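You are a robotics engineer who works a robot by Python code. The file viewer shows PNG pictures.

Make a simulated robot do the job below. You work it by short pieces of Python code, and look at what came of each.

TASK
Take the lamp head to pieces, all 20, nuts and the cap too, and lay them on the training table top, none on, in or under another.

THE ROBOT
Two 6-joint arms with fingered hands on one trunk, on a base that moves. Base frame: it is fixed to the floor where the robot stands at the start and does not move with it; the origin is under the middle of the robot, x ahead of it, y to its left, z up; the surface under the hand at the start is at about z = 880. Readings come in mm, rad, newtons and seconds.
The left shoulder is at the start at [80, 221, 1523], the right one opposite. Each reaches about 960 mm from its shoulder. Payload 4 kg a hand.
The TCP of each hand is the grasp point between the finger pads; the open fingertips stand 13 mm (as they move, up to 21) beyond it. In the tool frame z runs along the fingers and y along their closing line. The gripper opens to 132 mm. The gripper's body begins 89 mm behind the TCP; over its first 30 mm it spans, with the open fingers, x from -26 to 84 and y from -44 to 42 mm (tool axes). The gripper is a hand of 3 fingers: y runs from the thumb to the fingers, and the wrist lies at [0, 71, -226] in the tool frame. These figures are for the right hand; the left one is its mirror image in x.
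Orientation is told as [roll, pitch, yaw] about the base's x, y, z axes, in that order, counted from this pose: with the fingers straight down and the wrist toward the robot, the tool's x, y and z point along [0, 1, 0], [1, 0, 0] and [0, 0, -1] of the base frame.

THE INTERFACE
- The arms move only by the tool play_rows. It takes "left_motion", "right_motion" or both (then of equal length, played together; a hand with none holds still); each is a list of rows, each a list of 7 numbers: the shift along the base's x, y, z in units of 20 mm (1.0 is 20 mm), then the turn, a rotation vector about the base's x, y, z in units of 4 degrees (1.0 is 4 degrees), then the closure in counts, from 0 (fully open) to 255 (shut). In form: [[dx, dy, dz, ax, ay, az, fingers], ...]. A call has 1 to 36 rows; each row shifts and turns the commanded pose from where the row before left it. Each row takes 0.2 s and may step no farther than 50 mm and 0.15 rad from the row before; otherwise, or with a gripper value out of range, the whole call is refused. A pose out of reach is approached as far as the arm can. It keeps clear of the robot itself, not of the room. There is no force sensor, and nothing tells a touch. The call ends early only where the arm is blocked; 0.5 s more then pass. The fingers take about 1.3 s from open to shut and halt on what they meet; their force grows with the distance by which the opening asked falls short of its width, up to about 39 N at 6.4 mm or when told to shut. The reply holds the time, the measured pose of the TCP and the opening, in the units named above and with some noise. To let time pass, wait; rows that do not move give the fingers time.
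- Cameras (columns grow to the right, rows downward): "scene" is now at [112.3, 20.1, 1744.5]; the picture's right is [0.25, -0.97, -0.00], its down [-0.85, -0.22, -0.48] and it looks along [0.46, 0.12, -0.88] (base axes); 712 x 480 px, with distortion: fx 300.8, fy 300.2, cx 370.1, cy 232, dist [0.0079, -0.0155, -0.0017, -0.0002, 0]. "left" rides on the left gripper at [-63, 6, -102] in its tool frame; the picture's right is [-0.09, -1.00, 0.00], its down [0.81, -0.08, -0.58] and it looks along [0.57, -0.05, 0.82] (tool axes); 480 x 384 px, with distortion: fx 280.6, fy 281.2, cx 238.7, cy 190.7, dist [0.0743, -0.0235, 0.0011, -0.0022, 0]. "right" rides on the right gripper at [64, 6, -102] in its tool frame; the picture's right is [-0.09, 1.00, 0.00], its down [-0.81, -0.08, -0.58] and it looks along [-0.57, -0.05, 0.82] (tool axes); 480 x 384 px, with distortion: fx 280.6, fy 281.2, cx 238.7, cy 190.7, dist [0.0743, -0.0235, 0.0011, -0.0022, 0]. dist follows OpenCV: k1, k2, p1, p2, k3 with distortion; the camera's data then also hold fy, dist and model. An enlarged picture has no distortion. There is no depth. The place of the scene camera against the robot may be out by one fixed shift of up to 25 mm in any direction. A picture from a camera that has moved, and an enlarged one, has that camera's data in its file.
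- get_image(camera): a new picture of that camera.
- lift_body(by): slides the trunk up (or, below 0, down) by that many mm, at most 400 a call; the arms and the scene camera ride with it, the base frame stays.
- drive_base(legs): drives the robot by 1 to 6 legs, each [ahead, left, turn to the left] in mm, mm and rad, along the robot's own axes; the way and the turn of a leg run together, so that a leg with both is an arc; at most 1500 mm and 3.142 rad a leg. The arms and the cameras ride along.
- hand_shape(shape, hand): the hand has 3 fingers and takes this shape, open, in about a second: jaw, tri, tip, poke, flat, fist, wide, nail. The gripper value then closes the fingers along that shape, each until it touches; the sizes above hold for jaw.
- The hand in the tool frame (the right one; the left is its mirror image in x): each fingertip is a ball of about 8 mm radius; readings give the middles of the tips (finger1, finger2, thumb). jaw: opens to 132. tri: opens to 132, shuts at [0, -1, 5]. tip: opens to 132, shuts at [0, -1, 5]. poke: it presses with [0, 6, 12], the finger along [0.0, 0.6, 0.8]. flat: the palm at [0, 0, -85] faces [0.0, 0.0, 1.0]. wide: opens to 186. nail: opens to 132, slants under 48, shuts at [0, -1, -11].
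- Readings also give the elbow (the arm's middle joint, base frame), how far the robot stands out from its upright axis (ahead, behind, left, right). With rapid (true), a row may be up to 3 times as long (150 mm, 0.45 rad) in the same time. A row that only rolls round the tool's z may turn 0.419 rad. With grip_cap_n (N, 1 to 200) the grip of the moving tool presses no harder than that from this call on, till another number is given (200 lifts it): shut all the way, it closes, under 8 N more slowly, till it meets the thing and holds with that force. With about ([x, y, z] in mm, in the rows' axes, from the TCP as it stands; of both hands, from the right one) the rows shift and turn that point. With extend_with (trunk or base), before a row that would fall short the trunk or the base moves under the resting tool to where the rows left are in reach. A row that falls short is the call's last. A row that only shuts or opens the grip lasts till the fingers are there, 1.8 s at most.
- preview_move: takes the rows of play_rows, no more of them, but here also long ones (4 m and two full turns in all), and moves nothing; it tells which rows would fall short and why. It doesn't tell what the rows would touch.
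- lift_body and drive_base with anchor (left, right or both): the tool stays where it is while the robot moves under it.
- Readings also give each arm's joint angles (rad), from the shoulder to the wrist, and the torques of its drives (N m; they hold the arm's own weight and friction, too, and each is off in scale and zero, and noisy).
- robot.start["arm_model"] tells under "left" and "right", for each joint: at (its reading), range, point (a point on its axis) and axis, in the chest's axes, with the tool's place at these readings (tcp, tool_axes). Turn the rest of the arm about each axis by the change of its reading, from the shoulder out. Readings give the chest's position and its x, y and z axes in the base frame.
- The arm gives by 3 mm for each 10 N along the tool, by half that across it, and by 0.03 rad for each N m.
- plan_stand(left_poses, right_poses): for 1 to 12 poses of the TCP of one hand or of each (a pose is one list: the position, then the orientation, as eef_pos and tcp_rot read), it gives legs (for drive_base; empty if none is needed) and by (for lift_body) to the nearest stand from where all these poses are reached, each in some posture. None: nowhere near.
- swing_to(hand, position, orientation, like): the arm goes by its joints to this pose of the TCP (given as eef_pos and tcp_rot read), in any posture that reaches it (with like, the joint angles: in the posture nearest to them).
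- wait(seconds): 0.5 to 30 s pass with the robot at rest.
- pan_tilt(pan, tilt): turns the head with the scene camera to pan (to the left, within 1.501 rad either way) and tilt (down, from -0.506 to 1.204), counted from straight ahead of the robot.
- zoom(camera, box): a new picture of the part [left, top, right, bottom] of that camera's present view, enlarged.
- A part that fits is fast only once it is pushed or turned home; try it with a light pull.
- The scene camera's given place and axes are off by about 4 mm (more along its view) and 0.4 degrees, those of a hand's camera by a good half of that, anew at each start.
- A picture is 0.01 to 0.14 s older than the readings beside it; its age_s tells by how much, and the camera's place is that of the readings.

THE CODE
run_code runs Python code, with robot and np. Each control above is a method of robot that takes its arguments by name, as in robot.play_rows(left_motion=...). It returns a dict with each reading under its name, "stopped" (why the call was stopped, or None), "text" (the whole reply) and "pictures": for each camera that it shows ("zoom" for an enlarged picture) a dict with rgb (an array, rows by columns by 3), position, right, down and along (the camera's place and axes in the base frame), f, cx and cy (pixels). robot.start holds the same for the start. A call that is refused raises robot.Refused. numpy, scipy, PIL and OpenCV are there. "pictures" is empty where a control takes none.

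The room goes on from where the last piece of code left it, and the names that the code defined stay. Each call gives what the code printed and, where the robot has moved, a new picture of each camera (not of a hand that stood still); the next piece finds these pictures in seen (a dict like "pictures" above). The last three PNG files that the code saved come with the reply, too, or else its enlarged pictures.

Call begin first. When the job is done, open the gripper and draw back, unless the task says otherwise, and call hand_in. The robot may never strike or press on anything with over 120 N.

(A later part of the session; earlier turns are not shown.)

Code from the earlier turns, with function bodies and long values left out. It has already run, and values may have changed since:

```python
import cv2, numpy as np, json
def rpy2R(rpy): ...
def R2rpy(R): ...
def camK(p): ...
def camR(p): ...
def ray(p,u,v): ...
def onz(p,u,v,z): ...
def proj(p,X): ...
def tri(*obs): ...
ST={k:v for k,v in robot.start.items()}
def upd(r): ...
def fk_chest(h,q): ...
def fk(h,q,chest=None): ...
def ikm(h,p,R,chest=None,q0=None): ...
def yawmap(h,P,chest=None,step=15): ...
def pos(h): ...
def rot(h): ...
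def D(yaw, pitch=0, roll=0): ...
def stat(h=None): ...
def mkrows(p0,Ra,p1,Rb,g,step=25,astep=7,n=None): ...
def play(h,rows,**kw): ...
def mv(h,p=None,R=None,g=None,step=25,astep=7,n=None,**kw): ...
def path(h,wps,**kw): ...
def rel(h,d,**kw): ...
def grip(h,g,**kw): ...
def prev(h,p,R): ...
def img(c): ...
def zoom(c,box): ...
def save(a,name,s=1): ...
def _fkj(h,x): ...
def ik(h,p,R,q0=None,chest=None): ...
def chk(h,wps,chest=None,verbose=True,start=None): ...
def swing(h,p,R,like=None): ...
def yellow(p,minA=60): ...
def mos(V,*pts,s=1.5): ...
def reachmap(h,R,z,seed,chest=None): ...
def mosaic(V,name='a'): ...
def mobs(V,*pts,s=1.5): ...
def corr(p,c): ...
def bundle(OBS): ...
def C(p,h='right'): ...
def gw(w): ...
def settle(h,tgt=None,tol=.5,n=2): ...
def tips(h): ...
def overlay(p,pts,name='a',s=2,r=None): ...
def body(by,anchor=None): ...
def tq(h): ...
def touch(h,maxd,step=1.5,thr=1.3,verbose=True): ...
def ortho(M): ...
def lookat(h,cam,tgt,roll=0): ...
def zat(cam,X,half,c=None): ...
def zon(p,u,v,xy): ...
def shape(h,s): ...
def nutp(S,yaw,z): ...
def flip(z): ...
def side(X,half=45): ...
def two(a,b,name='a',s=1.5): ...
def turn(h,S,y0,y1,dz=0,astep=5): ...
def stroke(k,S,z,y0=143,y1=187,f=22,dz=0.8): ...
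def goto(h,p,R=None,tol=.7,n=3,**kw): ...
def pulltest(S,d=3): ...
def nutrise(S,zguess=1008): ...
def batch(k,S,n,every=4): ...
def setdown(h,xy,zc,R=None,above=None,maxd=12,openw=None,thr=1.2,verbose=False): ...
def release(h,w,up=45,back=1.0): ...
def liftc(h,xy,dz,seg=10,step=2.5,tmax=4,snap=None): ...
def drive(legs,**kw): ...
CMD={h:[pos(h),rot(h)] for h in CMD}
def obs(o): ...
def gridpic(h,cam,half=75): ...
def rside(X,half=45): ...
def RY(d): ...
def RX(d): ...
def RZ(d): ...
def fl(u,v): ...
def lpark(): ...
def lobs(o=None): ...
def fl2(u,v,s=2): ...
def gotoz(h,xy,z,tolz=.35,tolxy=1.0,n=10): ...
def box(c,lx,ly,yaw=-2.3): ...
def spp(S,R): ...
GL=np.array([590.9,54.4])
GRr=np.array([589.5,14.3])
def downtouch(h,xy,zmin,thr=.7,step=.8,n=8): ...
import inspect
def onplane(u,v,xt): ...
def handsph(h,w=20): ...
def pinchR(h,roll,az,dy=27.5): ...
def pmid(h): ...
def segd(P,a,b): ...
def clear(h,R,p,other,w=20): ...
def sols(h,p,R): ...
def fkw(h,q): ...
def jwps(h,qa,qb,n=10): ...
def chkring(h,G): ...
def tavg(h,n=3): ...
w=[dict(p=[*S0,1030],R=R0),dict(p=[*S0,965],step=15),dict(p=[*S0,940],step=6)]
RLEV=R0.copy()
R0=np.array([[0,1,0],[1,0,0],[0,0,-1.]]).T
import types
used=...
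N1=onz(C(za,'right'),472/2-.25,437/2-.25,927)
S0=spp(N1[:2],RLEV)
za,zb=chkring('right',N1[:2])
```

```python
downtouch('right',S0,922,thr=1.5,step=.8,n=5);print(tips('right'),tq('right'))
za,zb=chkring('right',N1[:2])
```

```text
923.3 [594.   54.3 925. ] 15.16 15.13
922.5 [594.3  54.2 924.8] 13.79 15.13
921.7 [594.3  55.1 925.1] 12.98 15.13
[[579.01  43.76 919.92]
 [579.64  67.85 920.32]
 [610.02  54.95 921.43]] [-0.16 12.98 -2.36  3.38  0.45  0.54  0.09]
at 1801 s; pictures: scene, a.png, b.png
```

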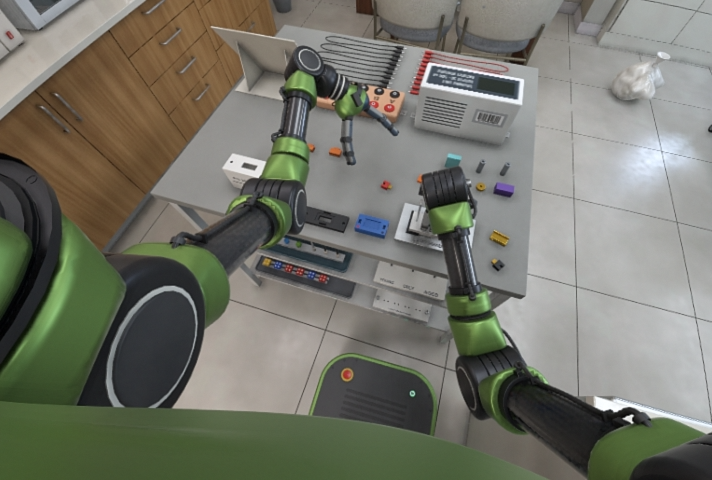

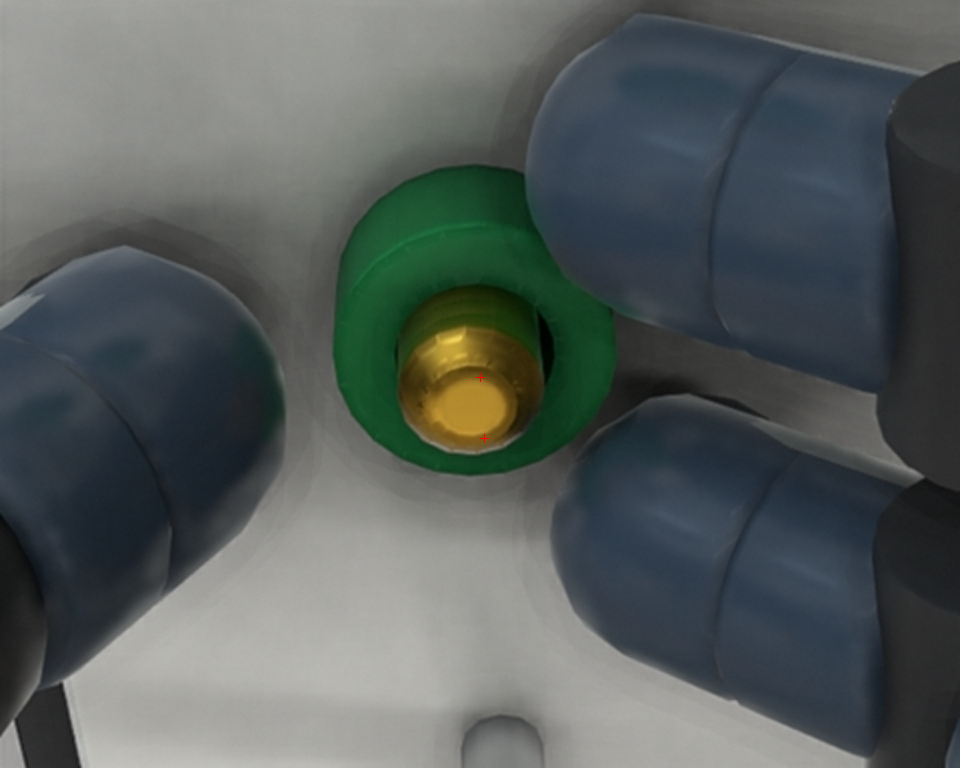

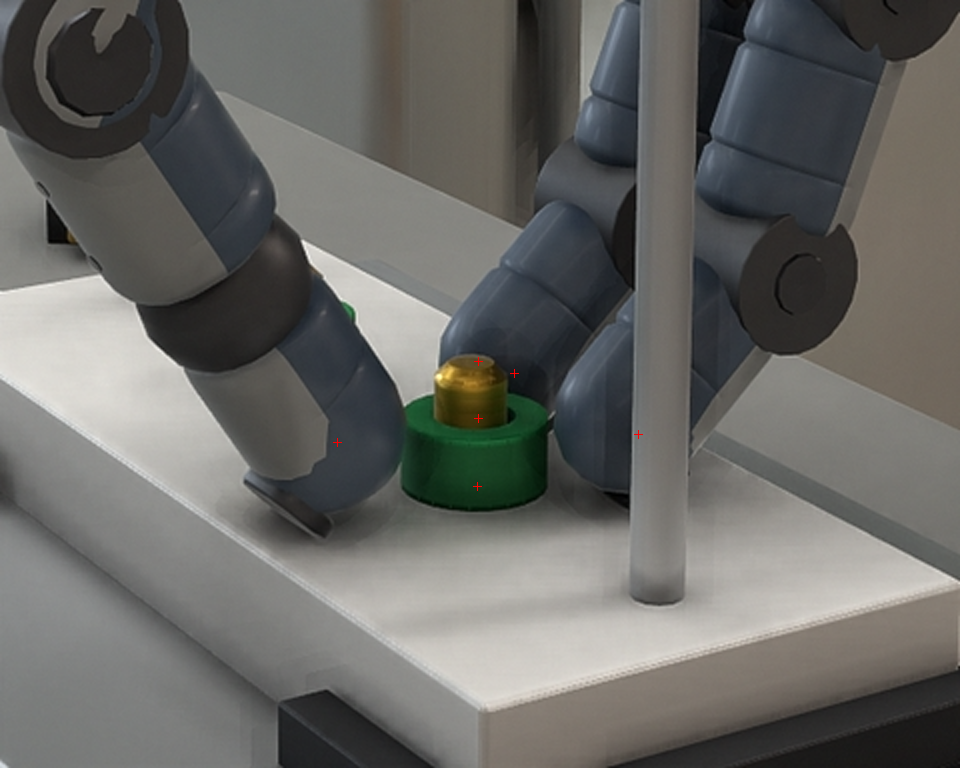

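```python
rel('right',[0,0,1.2]);upd(robot.wait(seconds=.5))
grip('right',255,grip_cap_n=3);upd(robot.wait(seconds=1));stat('right');print(tq('right'),tips('right'))
V=[side([*N1[:2],925],40),zat('right',[*N1[:2],921],60)]
V+=liftc('right',pos('right')[:2],9,seg=9,step=2.5,snap=lambda:side([*N1[:2],925],40))
upd(robot.wait(seconds=3));print(ST['right_width'])
V.append(side([*N1[:2],925],40));mosaic(V)
```

```text
right [596.   55.3 925.4] [ -0.1   0.2 177.8] w 5.8 q [-0.48  0.18  0.    1.85 -0.33 -1.41 -2.68] cmd-err [-2.3 -2.5  2.5] t 1805.2
[-0.25 13.05 -2.8   4.05  0.38  0.3   0.01] [[582.48  43.91 920.94]
 [586.76  67.27 920.39]
 [605.71  55.04 921.13]]
[594.4  54.8 931.8] tq 16.3 w 5.1
5.1
at 1810 s; pictures: scene, right, a.png
```

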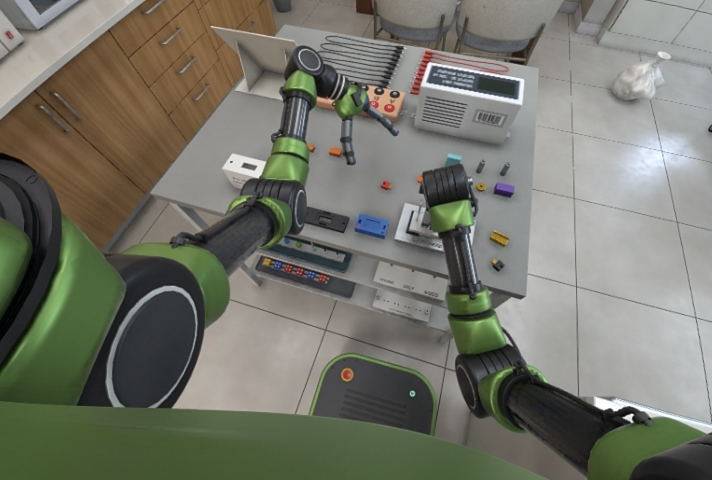

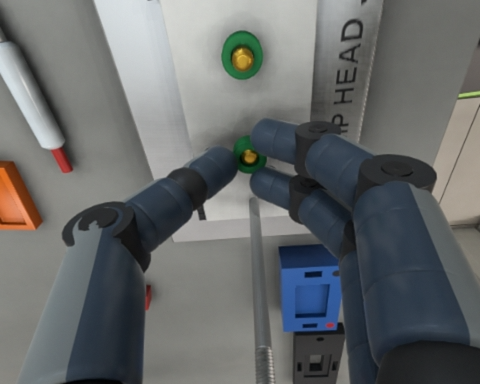

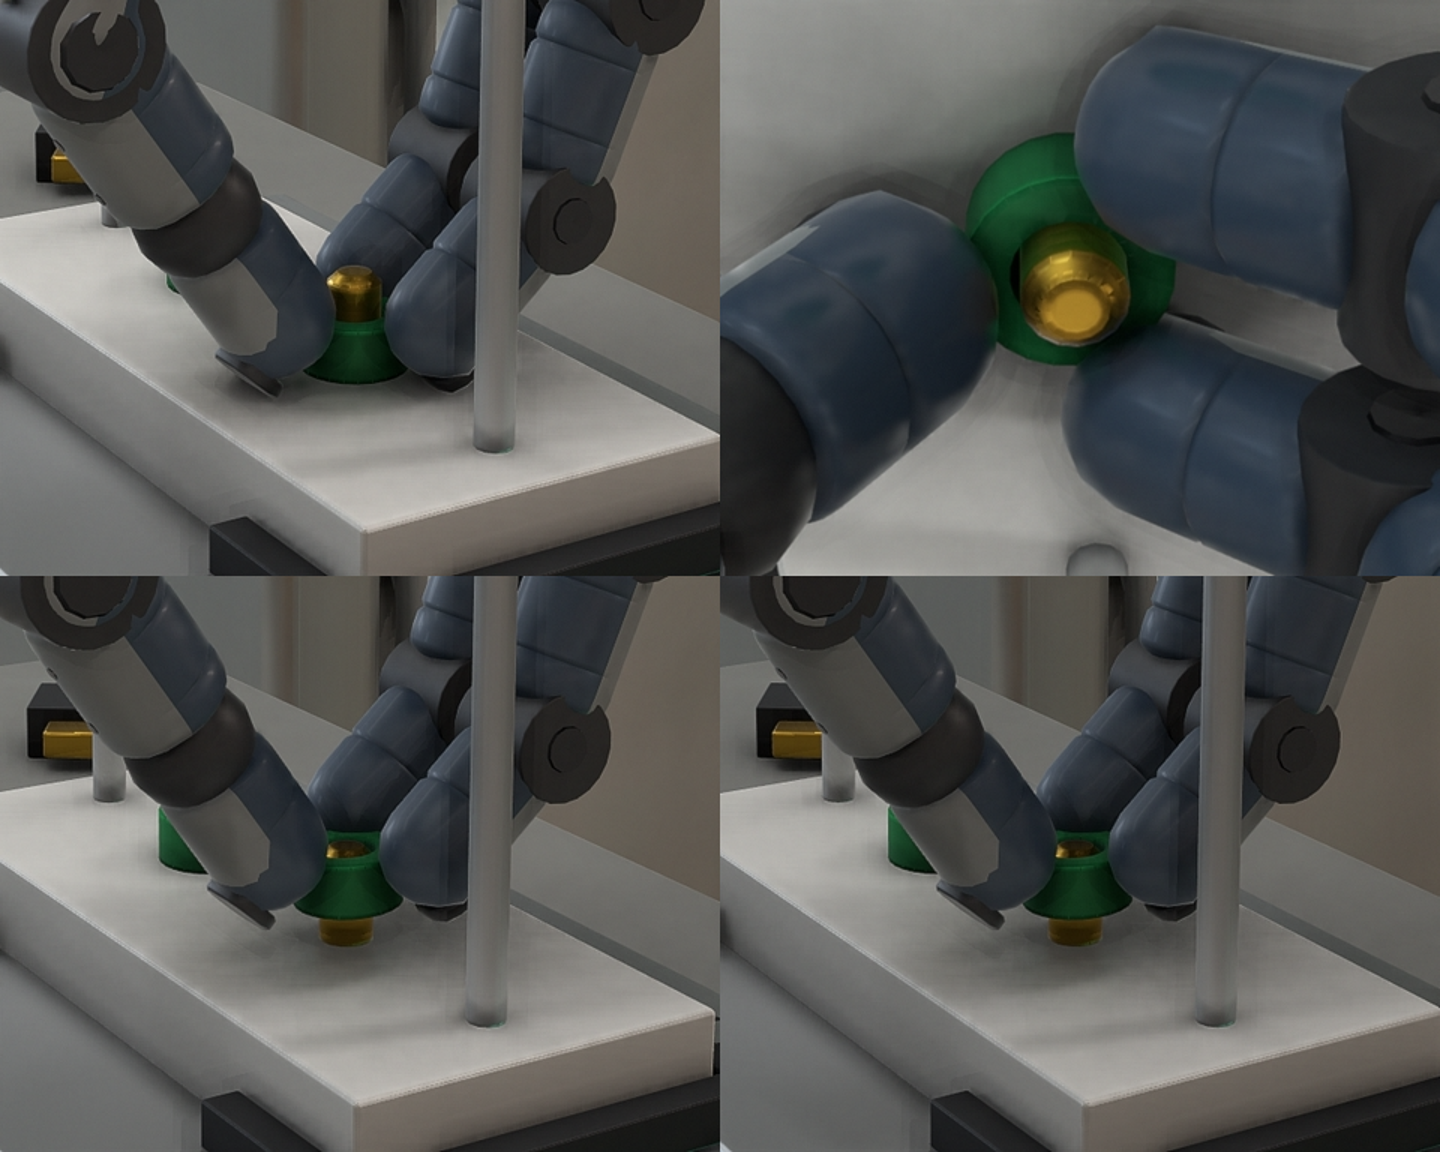

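```python
liftc('right',pos('right')[:2],16,seg=8,step=2.5)
assert ST['right_width']>3.5
c=CMD['right'][0].copy()
w=[dict(p=[700,c[1],c[2]],step=12),dict(p=[703,10,922],R=D(173),step=12),dict(p=[703,-92,915],R=D(165),step=12)]
assert chk('right',w,verbose=False);path('right',w);upd(robot.wait(seconds=.5));stat('right')
assert ST['right_width']>3.5
setdown('right',[703,-92],892.5);stat('right')
release('right',24,up=45,back=1.5);upd(robot.wait(seconds=.5))
save(zat('right',[698,-95,884],110)['rgb'],'a',2)
```

```text
[594.9  55.2 939.4] tq 16.39 w 5.1
[595.1  54.9 948. ] tq 16.63 w 5.1
right [699.9 -94.4 913.8] [ -0.1  -0.1 165. ] w 7.1 q [-0.13  0.34  0.    1.61 -0.26 -1.29 -2.76] cmd-err [-3.1 -2.4 -1.2] t 1819.1
setdown True 19.01 [(896.0, 896.4, 19.48), (894.5, 895.4, 17.97)]
right [699.  -94.2 895.4] [ -0.1  -0.1 165. ] w 3.7 q [-0.13  0.32  0.    1.57 -0.26 -1.24 -2.75] cmd-err [-4.  -2.2  0.9] t 1823.8
at 1828 s; pictures: scene, right, a.png
```

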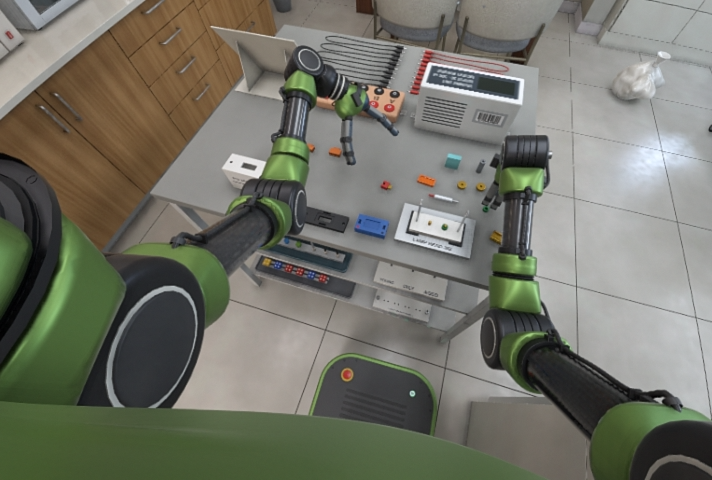

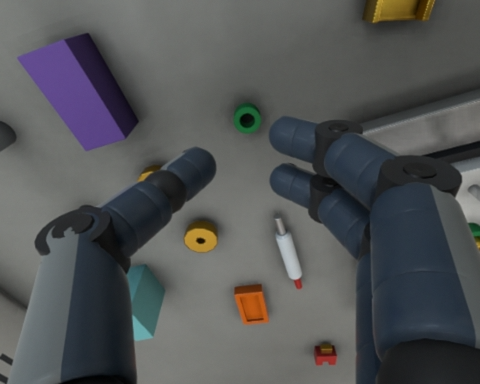

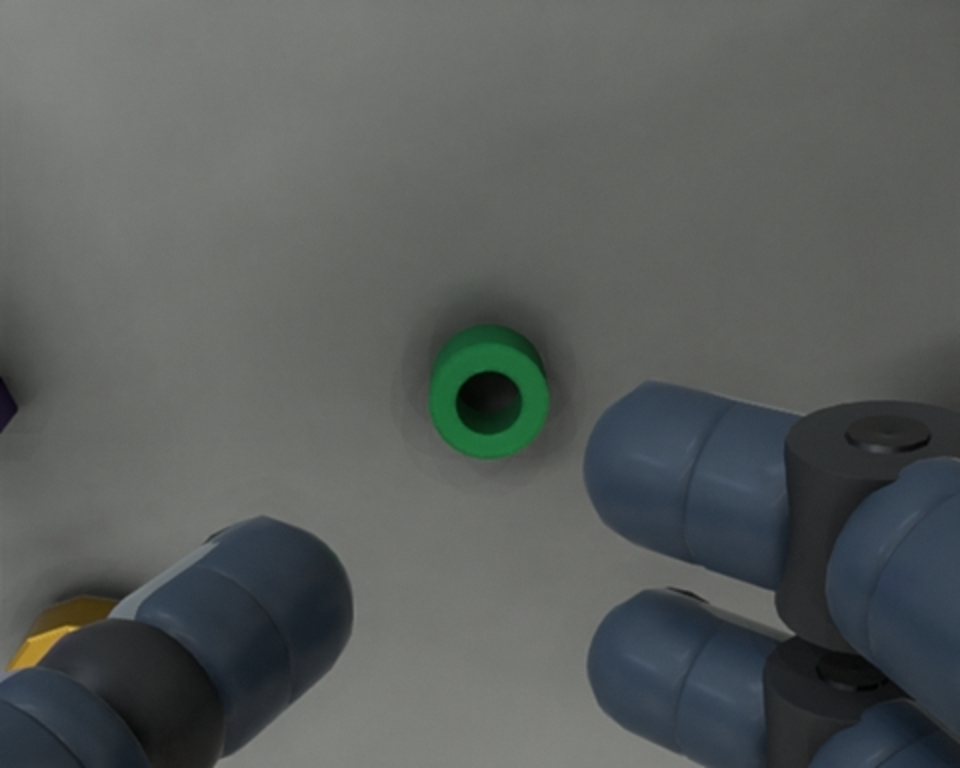

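```python
grip('right',gw(20))
G3=np.array(GRr)+[.6,.3];S1=spp(G3,RLEV)
w=[dict(p=[700,-60,960]),dict(p=[690,S1[1]+2,965],R=RLEV),dict(p=[S1[0]+3,S1[1]+3,965],step=12)]
assert chk('right',w,verbose=False);path('right',w);goto('right',[*S1,938],step=8);stat('right');print(tips('right'))
za,zb=chkring('right',G3)
```

```text
right [592.8  14.5 937.1] [ -0.3  -0.1 177.8] w 19.6 q [-0.39  0.15  0.    1.94 -0.27 -1.44 -2.77] cmd-err [-3.2 -3.  -1.2] t 1837.3
[[574.75   3.21 932.26]
 [575.07  27.02 932.38]
 [612.01  14.48 932.98]]
at 1837 s; pictures: scene, right, a.png, b.png
```

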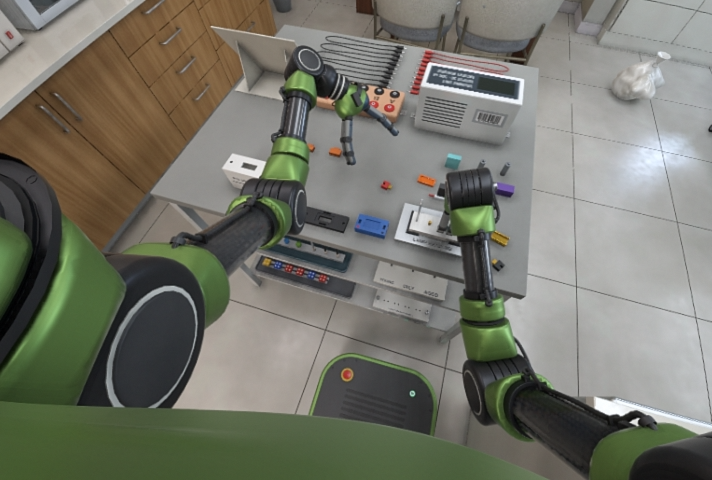

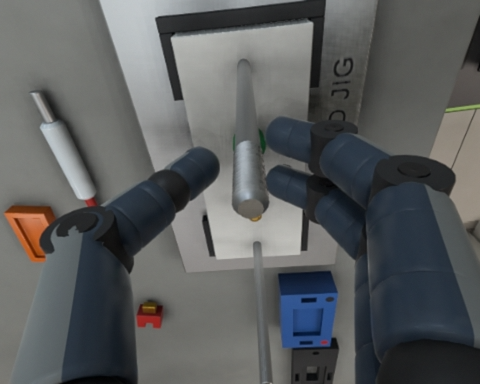

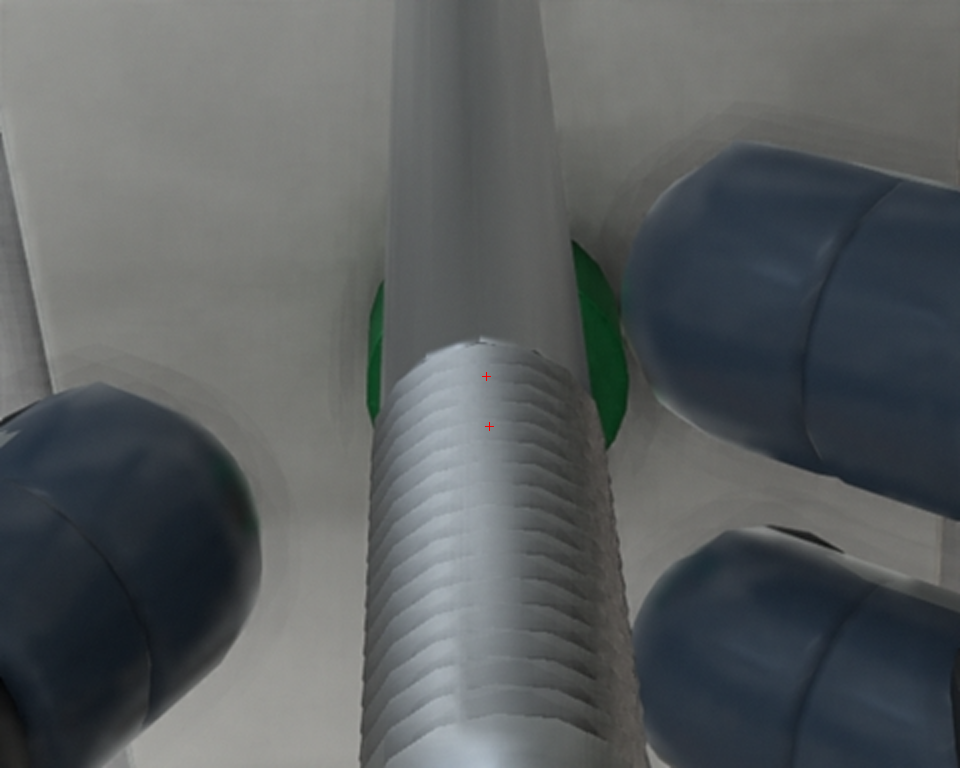

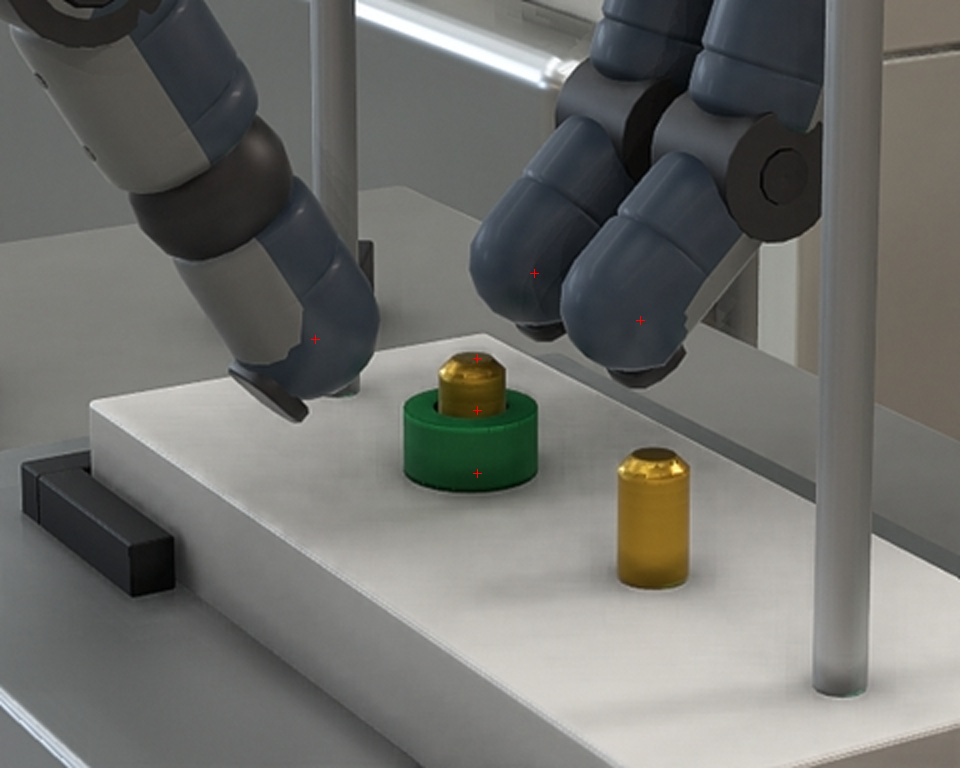

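```python
S1=np.array([592.9,14.4])
grip('right',gw(14));upd(robot.wait(seconds=.5))
gotoz('right',S1,929,tolz=.8,tolxy=.8,n=10);stat('right')
downtouch('right',S1,923,thr=1.6,step=.8,n=10);print(tips('right'))
V=[side([*G3,925],40)]
assert 923.5<pos('right')[2]<926.3
rel('right',[0,0,.8]);upd(robot.wait(seconds=.5))
grip('right',255,grip_cap_n=3);upd(robot.wait(seconds=1));stat('right');print(tq('right'),tips('right'))
V+=[side([*G3,925],40)]
V+=liftc('right',pos('right')[:2],9,seg=9,step=2.5,snap=lambda:side([*G3,925],40))
upd(robot.wait(seconds=2));print(ST['right_width'])
V.append(side([*G3,925],40));mosaic(V)
```

```text
right [593.5  14.5 929.6] [ -0.3  -0.1 177.8] w 15.2 q [-0.39  0.14  0.    1.92 -0.27 -1.41 -2.76] cmd-err [-2.5 -2.5  0. ] t 1845.0
928.8 [591.9  15.  928.3] 15.55 15.26
928.0 [593.8  15.4 927.2] 14.65 15.26
927.2 [592.9  13.8 926.1] 15.02 15.26
926.4 [593.8  14.8 926.8] 14.67 15.26
925.6 [591.7  13.4 925.3] 14.09 15.26
924.8 [592.2  13.5 925.6] 13.93 15.26
924.0 [593.5  14.4 925.7] 13.83 15.26
923.2 [592.8  15.6 925.8] 11.79 15.26
[[578.05   4.19 920.34]
 [579.56  27.85 920.06]
 [606.18  14.7  921.6 ]]
right [592.5  15.3 925.3] [ -0.3   0.  177.8] w 4.0 q [-0.39  0.14  0.    1.91 -0.27 -1.4  -2.76] cmd-err [-3.5 -1.9  1.3] t 1857.0
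[-0.17 12.36 -2.59  4.07  0.36  0.53  0.01] [[580.35   3.89 919.14]
 [582.28  27.83 919.16]
 [603.68  14.49 921.  ]]
[593.2  14.7 931.9] tq 15.45 w 3.1
3.1
at 1861 s; pictures: scene, right, a.png
```

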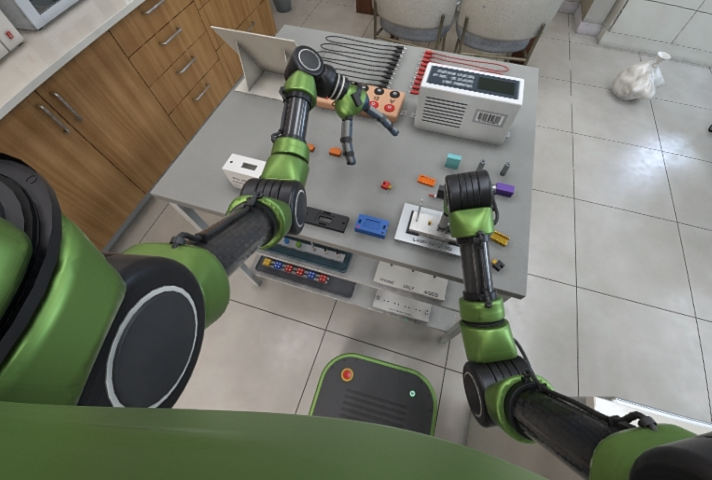

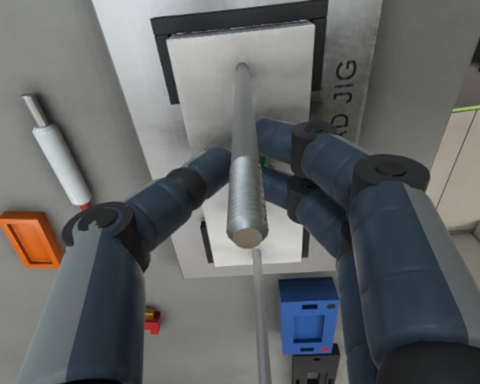

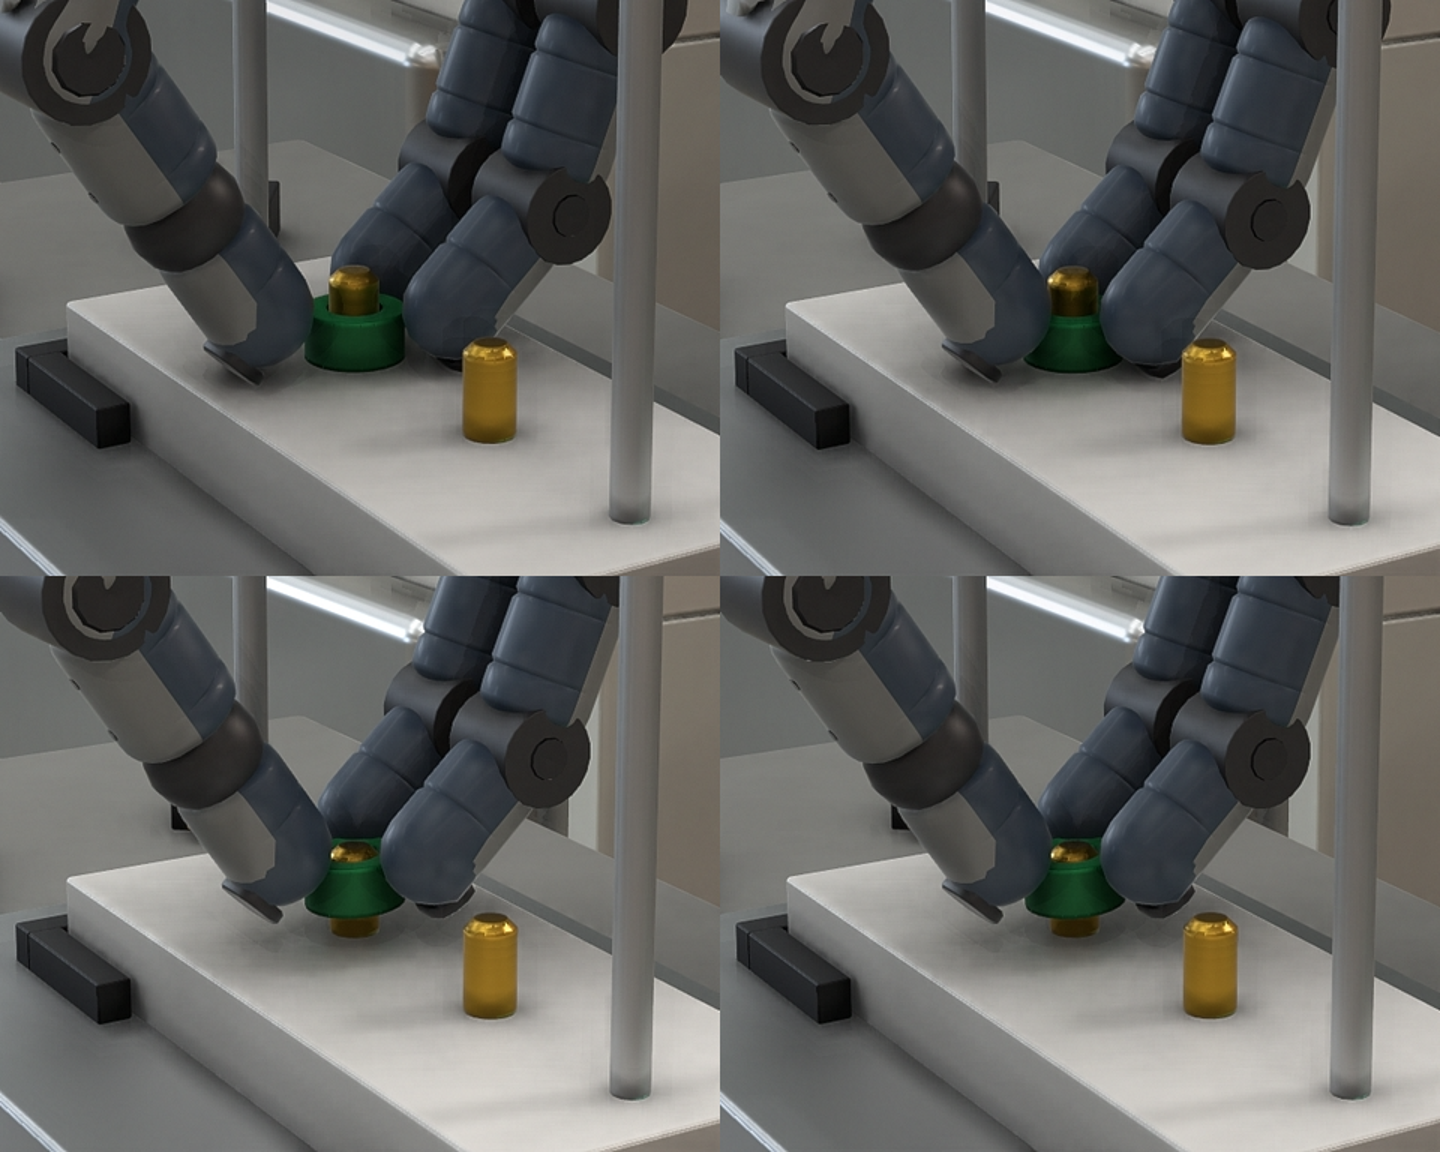

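```python
liftc('right',pos('right')[:2],17,seg=8.5,step=2.5)
assert ST['right_width']>2
c=CMD['right'][0].copy()
w=[dict(p=[700,c[1],c[2]],step=12),dict(p=[703,-40,924],R=D(170),step=12),dict(p=[694,-143,918],R=D(159),step=12)]
assert chk('right',w,verbose=False);path('right',w);upd(robot.wait(seconds=.5));stat('right')
save(zat('right',pos('right')-[0,0,6],110)['rgb'],'b',2)
setdown('right',[694,-143],892.5);stat('right')
release('right',24,up=45,back=1.0);upd(robot.wait(seconds=.5))
save(zat('right',[690,-130,884],130)['rgb'],'a',2)
```

```text
[593.1  14.5 940.2] tq 15.71 w 1.3
[593.   15.7 947.9] tq 15.51 w 0.0
Traceback (most recent call last):
  File "code134", line 2, in <module>
    assert ST['right_width']>2
           ^^^^^^^^^^^^^^^^^^^
AssertionError
at 1864 s; pictures: scene, right
```

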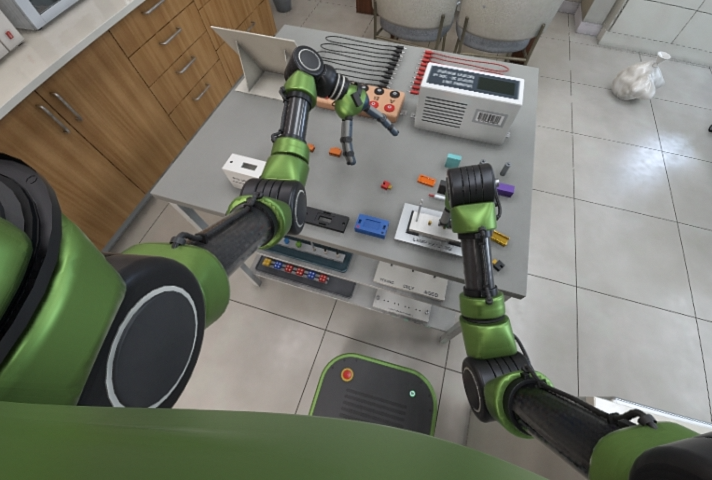

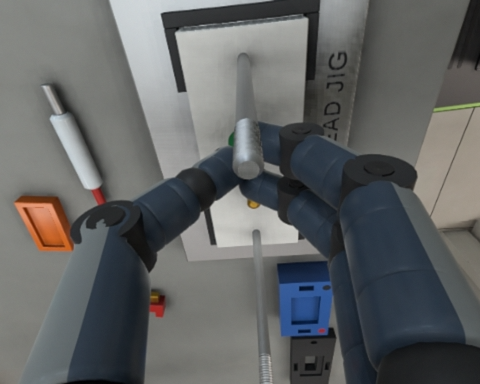

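```python
save(side([*G3,928],40)['rgb'],'a',2);print(tips('right'))
```

```text
[[586.56   4.57 942.55]
 [588.95  27.69 943.36]
 [599.18  15.08 944.89]]
at 1864 s; pictures: a.png
```

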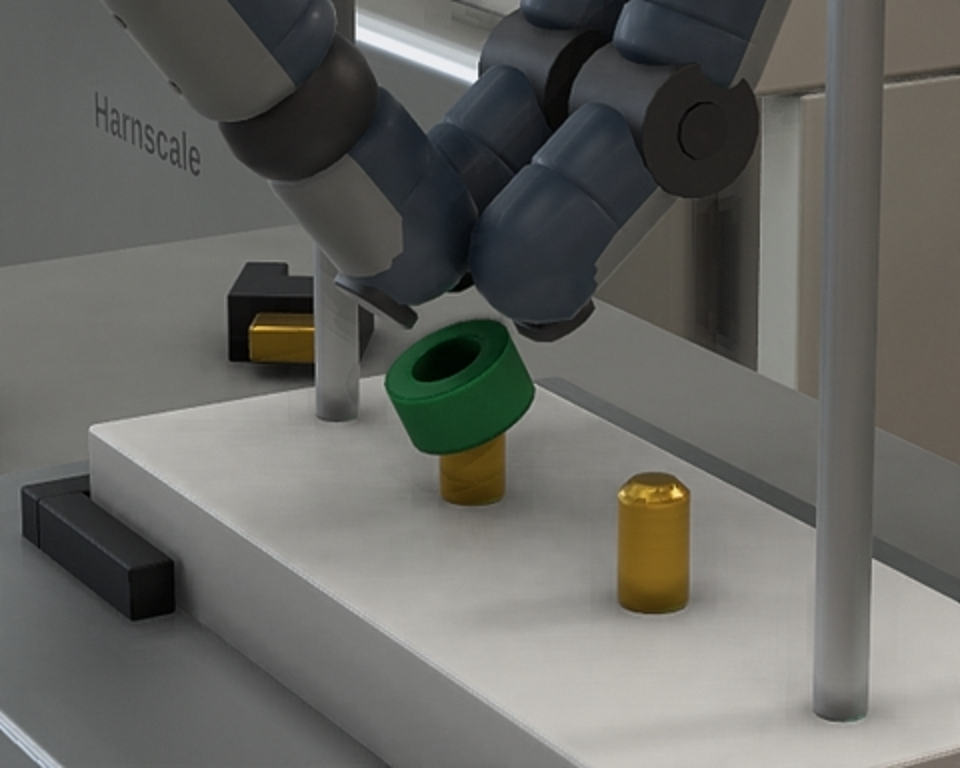

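```python
rel('right',[0,0,4],step=2);upd(robot.wait(seconds=.5));grip('right',gw(20));upd(robot.wait(seconds=.6))
V=[side([*G3,928],40)]
mv('right',R=D(177.8,-6),astep=3)
S1=np.array([594.2,14.2])
goto('right',[*S1,940],step=4);gotoz('right',S1,928.3,tolz=.6,tolxy=.8,n=14);stat('right');print(tips('right'))
V+=[side([*G3,928],40),zat('right',[*G3,925],70)];mosaic(V)
```

```text
right [594.2  14.9 928.3] [ -0.2  -5.9 177.7] w 19.8 q [-0.37  0.2   0.    1.86 -0.22 -1.5  -2.78] cmd-err [-2.9 -3.3 -1.4] t 1881.5
[[575.39   3.46 924.92]
 [575.94  27.15 925.05]
 [612.59  14.59 922.38]]
at 1881 s; pictures: scene, right, a.png
```

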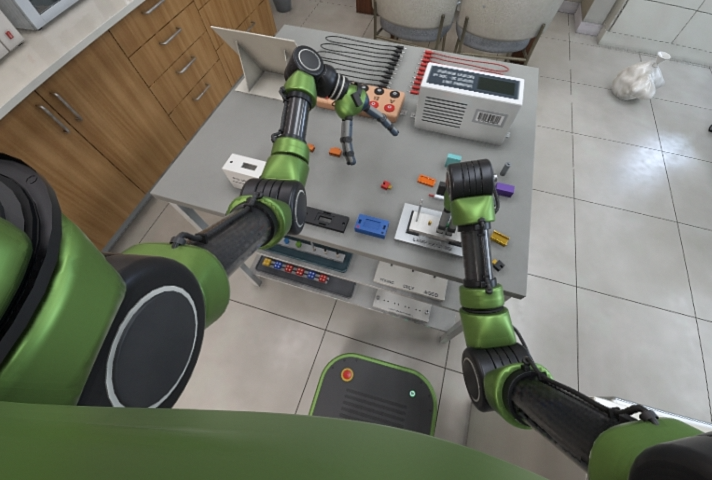

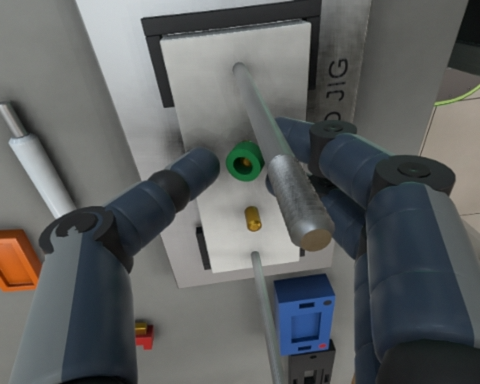

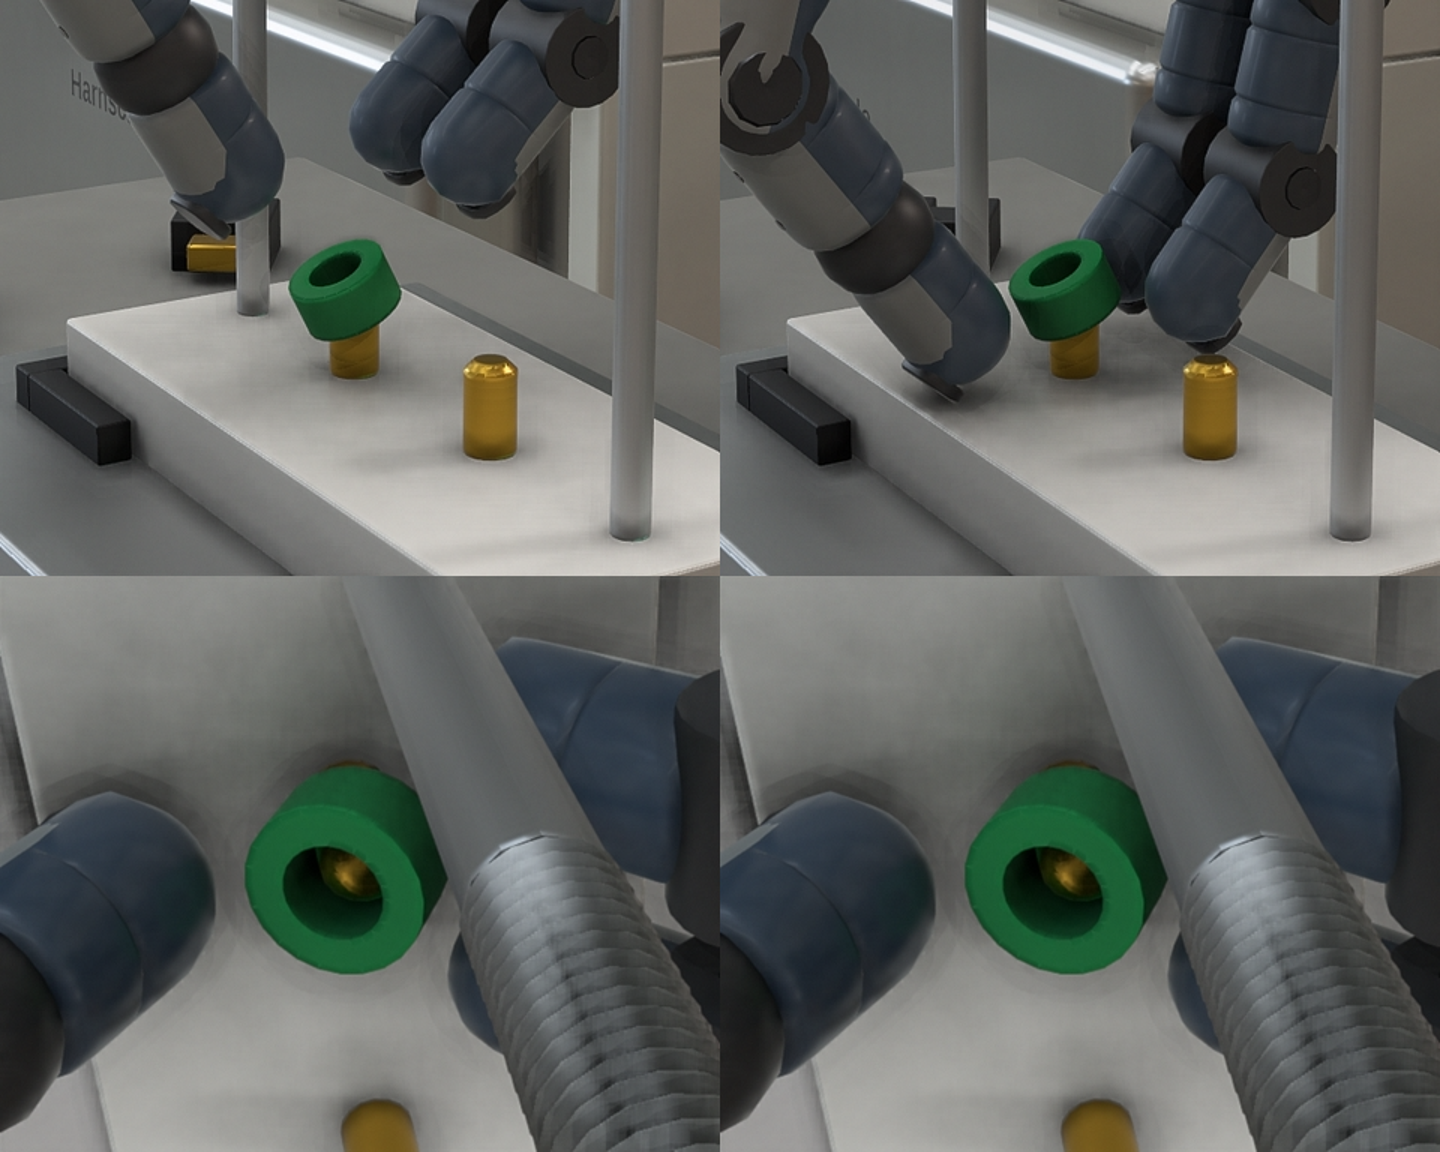

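```python
rel('right',[1.4,-.3,0]);upd(robot.wait(seconds=.6));stat('right')
grip('right',255,grip_cap_n=3);upd(robot.wait(seconds=1));stat('right');print(tips('right'))
save(side([*G3,928],40)['rgb'],'a',2);save(zat('right',[*G3,925],70)['rgb'],'b',2)
```

```text
right [596.2  15.5 929. ] [ -0.2  -5.9 177.7] w 19.8 q [-0.37  0.21  0.    1.85 -0.22 -1.5  -2.78] cmd-err [-2.3 -2.4 -0.7] t 1882.9
right [595.9  15.5 929. ] [ -0.2  -5.9 177.7] w 6.3 q [-0.37  0.21  0.    1.85 -0.22 -1.5  -2.78] cmd-err [-2.6 -2.4 -0.7] t 1885.1
[[580.99   4.21 924.41]
 [584.71  28.17 924.93]
 [606.34  15.   924.1 ]]
at 1885 s; pictures: scene, right, a.png, b.png
```

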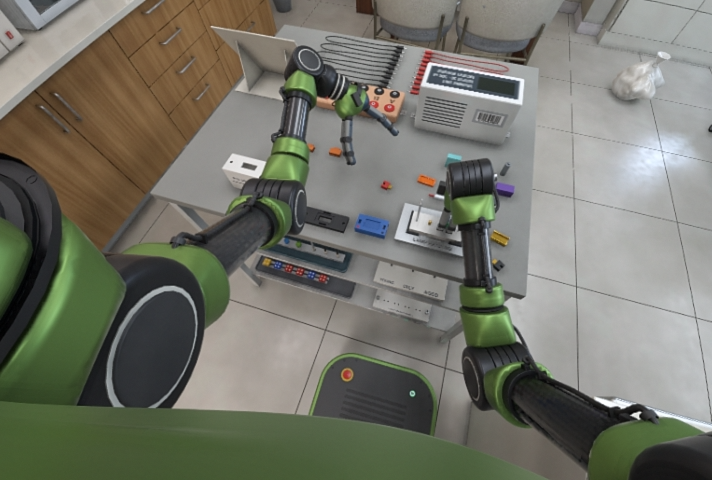

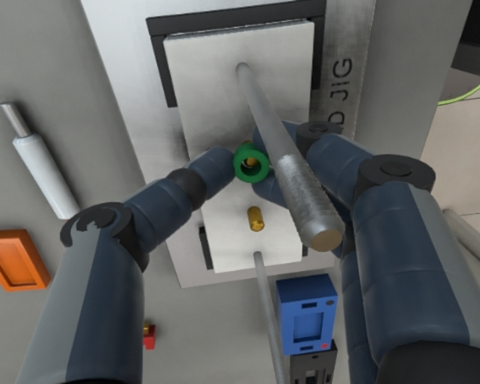

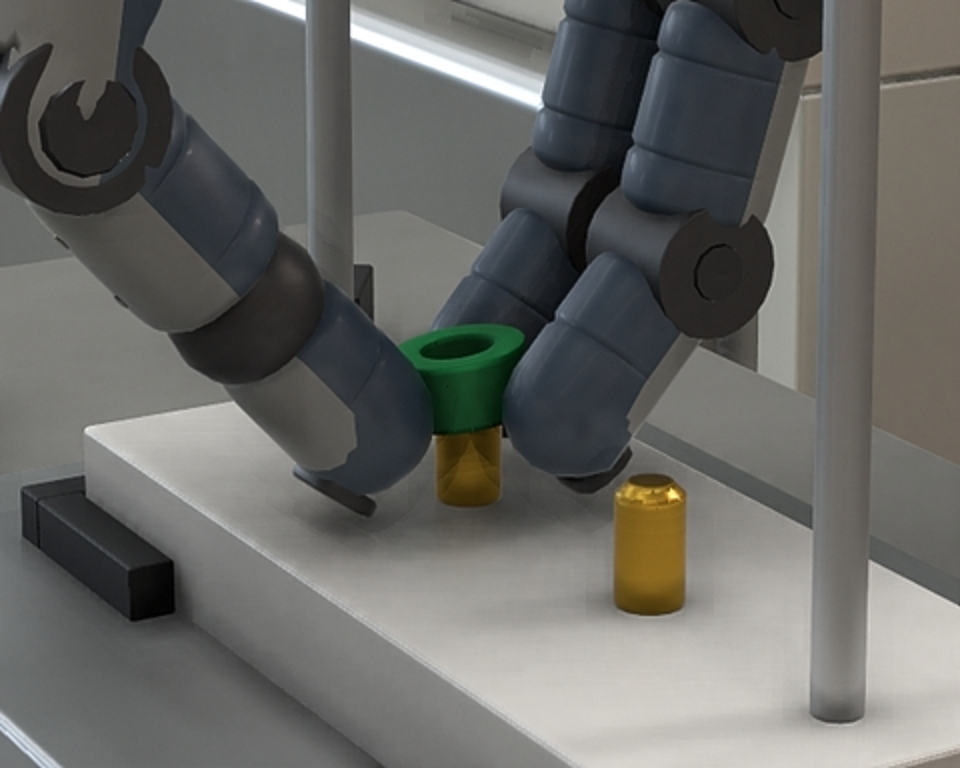

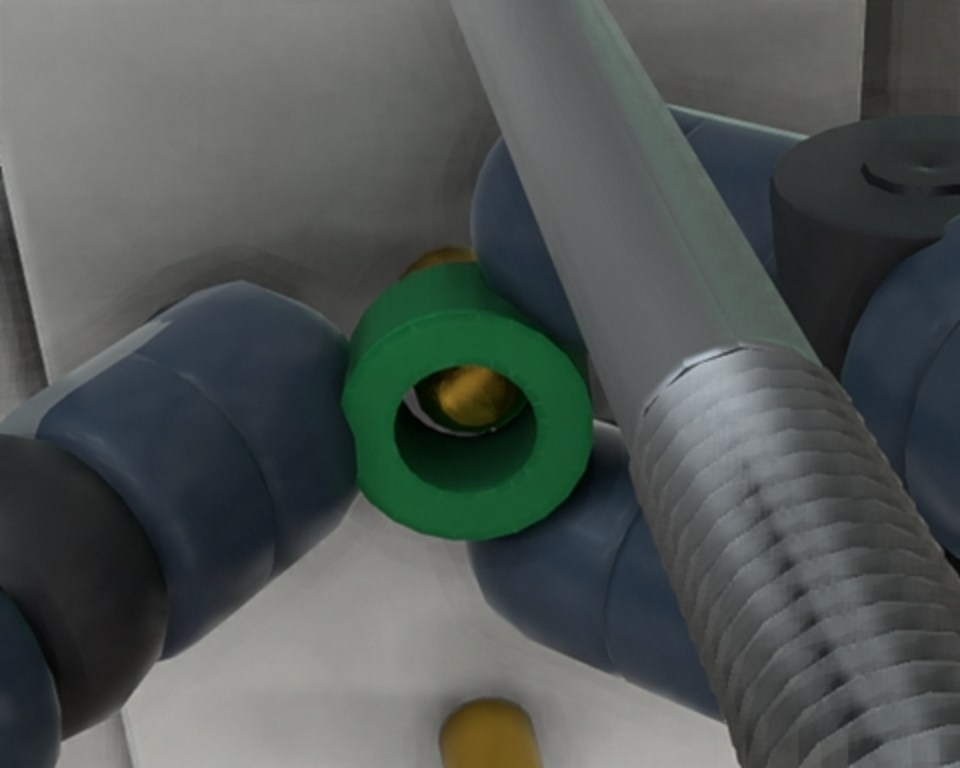

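```python
V=liftc('right',pos('right')[:2],16,seg=8,step=2.5,snap=lambda:side([*G3,935],40))
upd(robot.wait(seconds=1.5));V+=[side([*G3,935],40),zat('right',pos('right'),70)];mosaic(V);print(ST['right_width'])
```

```text
[594.6  15.4 937.6] tq 16.52 w 6.3
[596.6  15.1 944.6] tq 17.4 w 6.3
6.3
at 1890 s; pictures: scene, right, a.png
```

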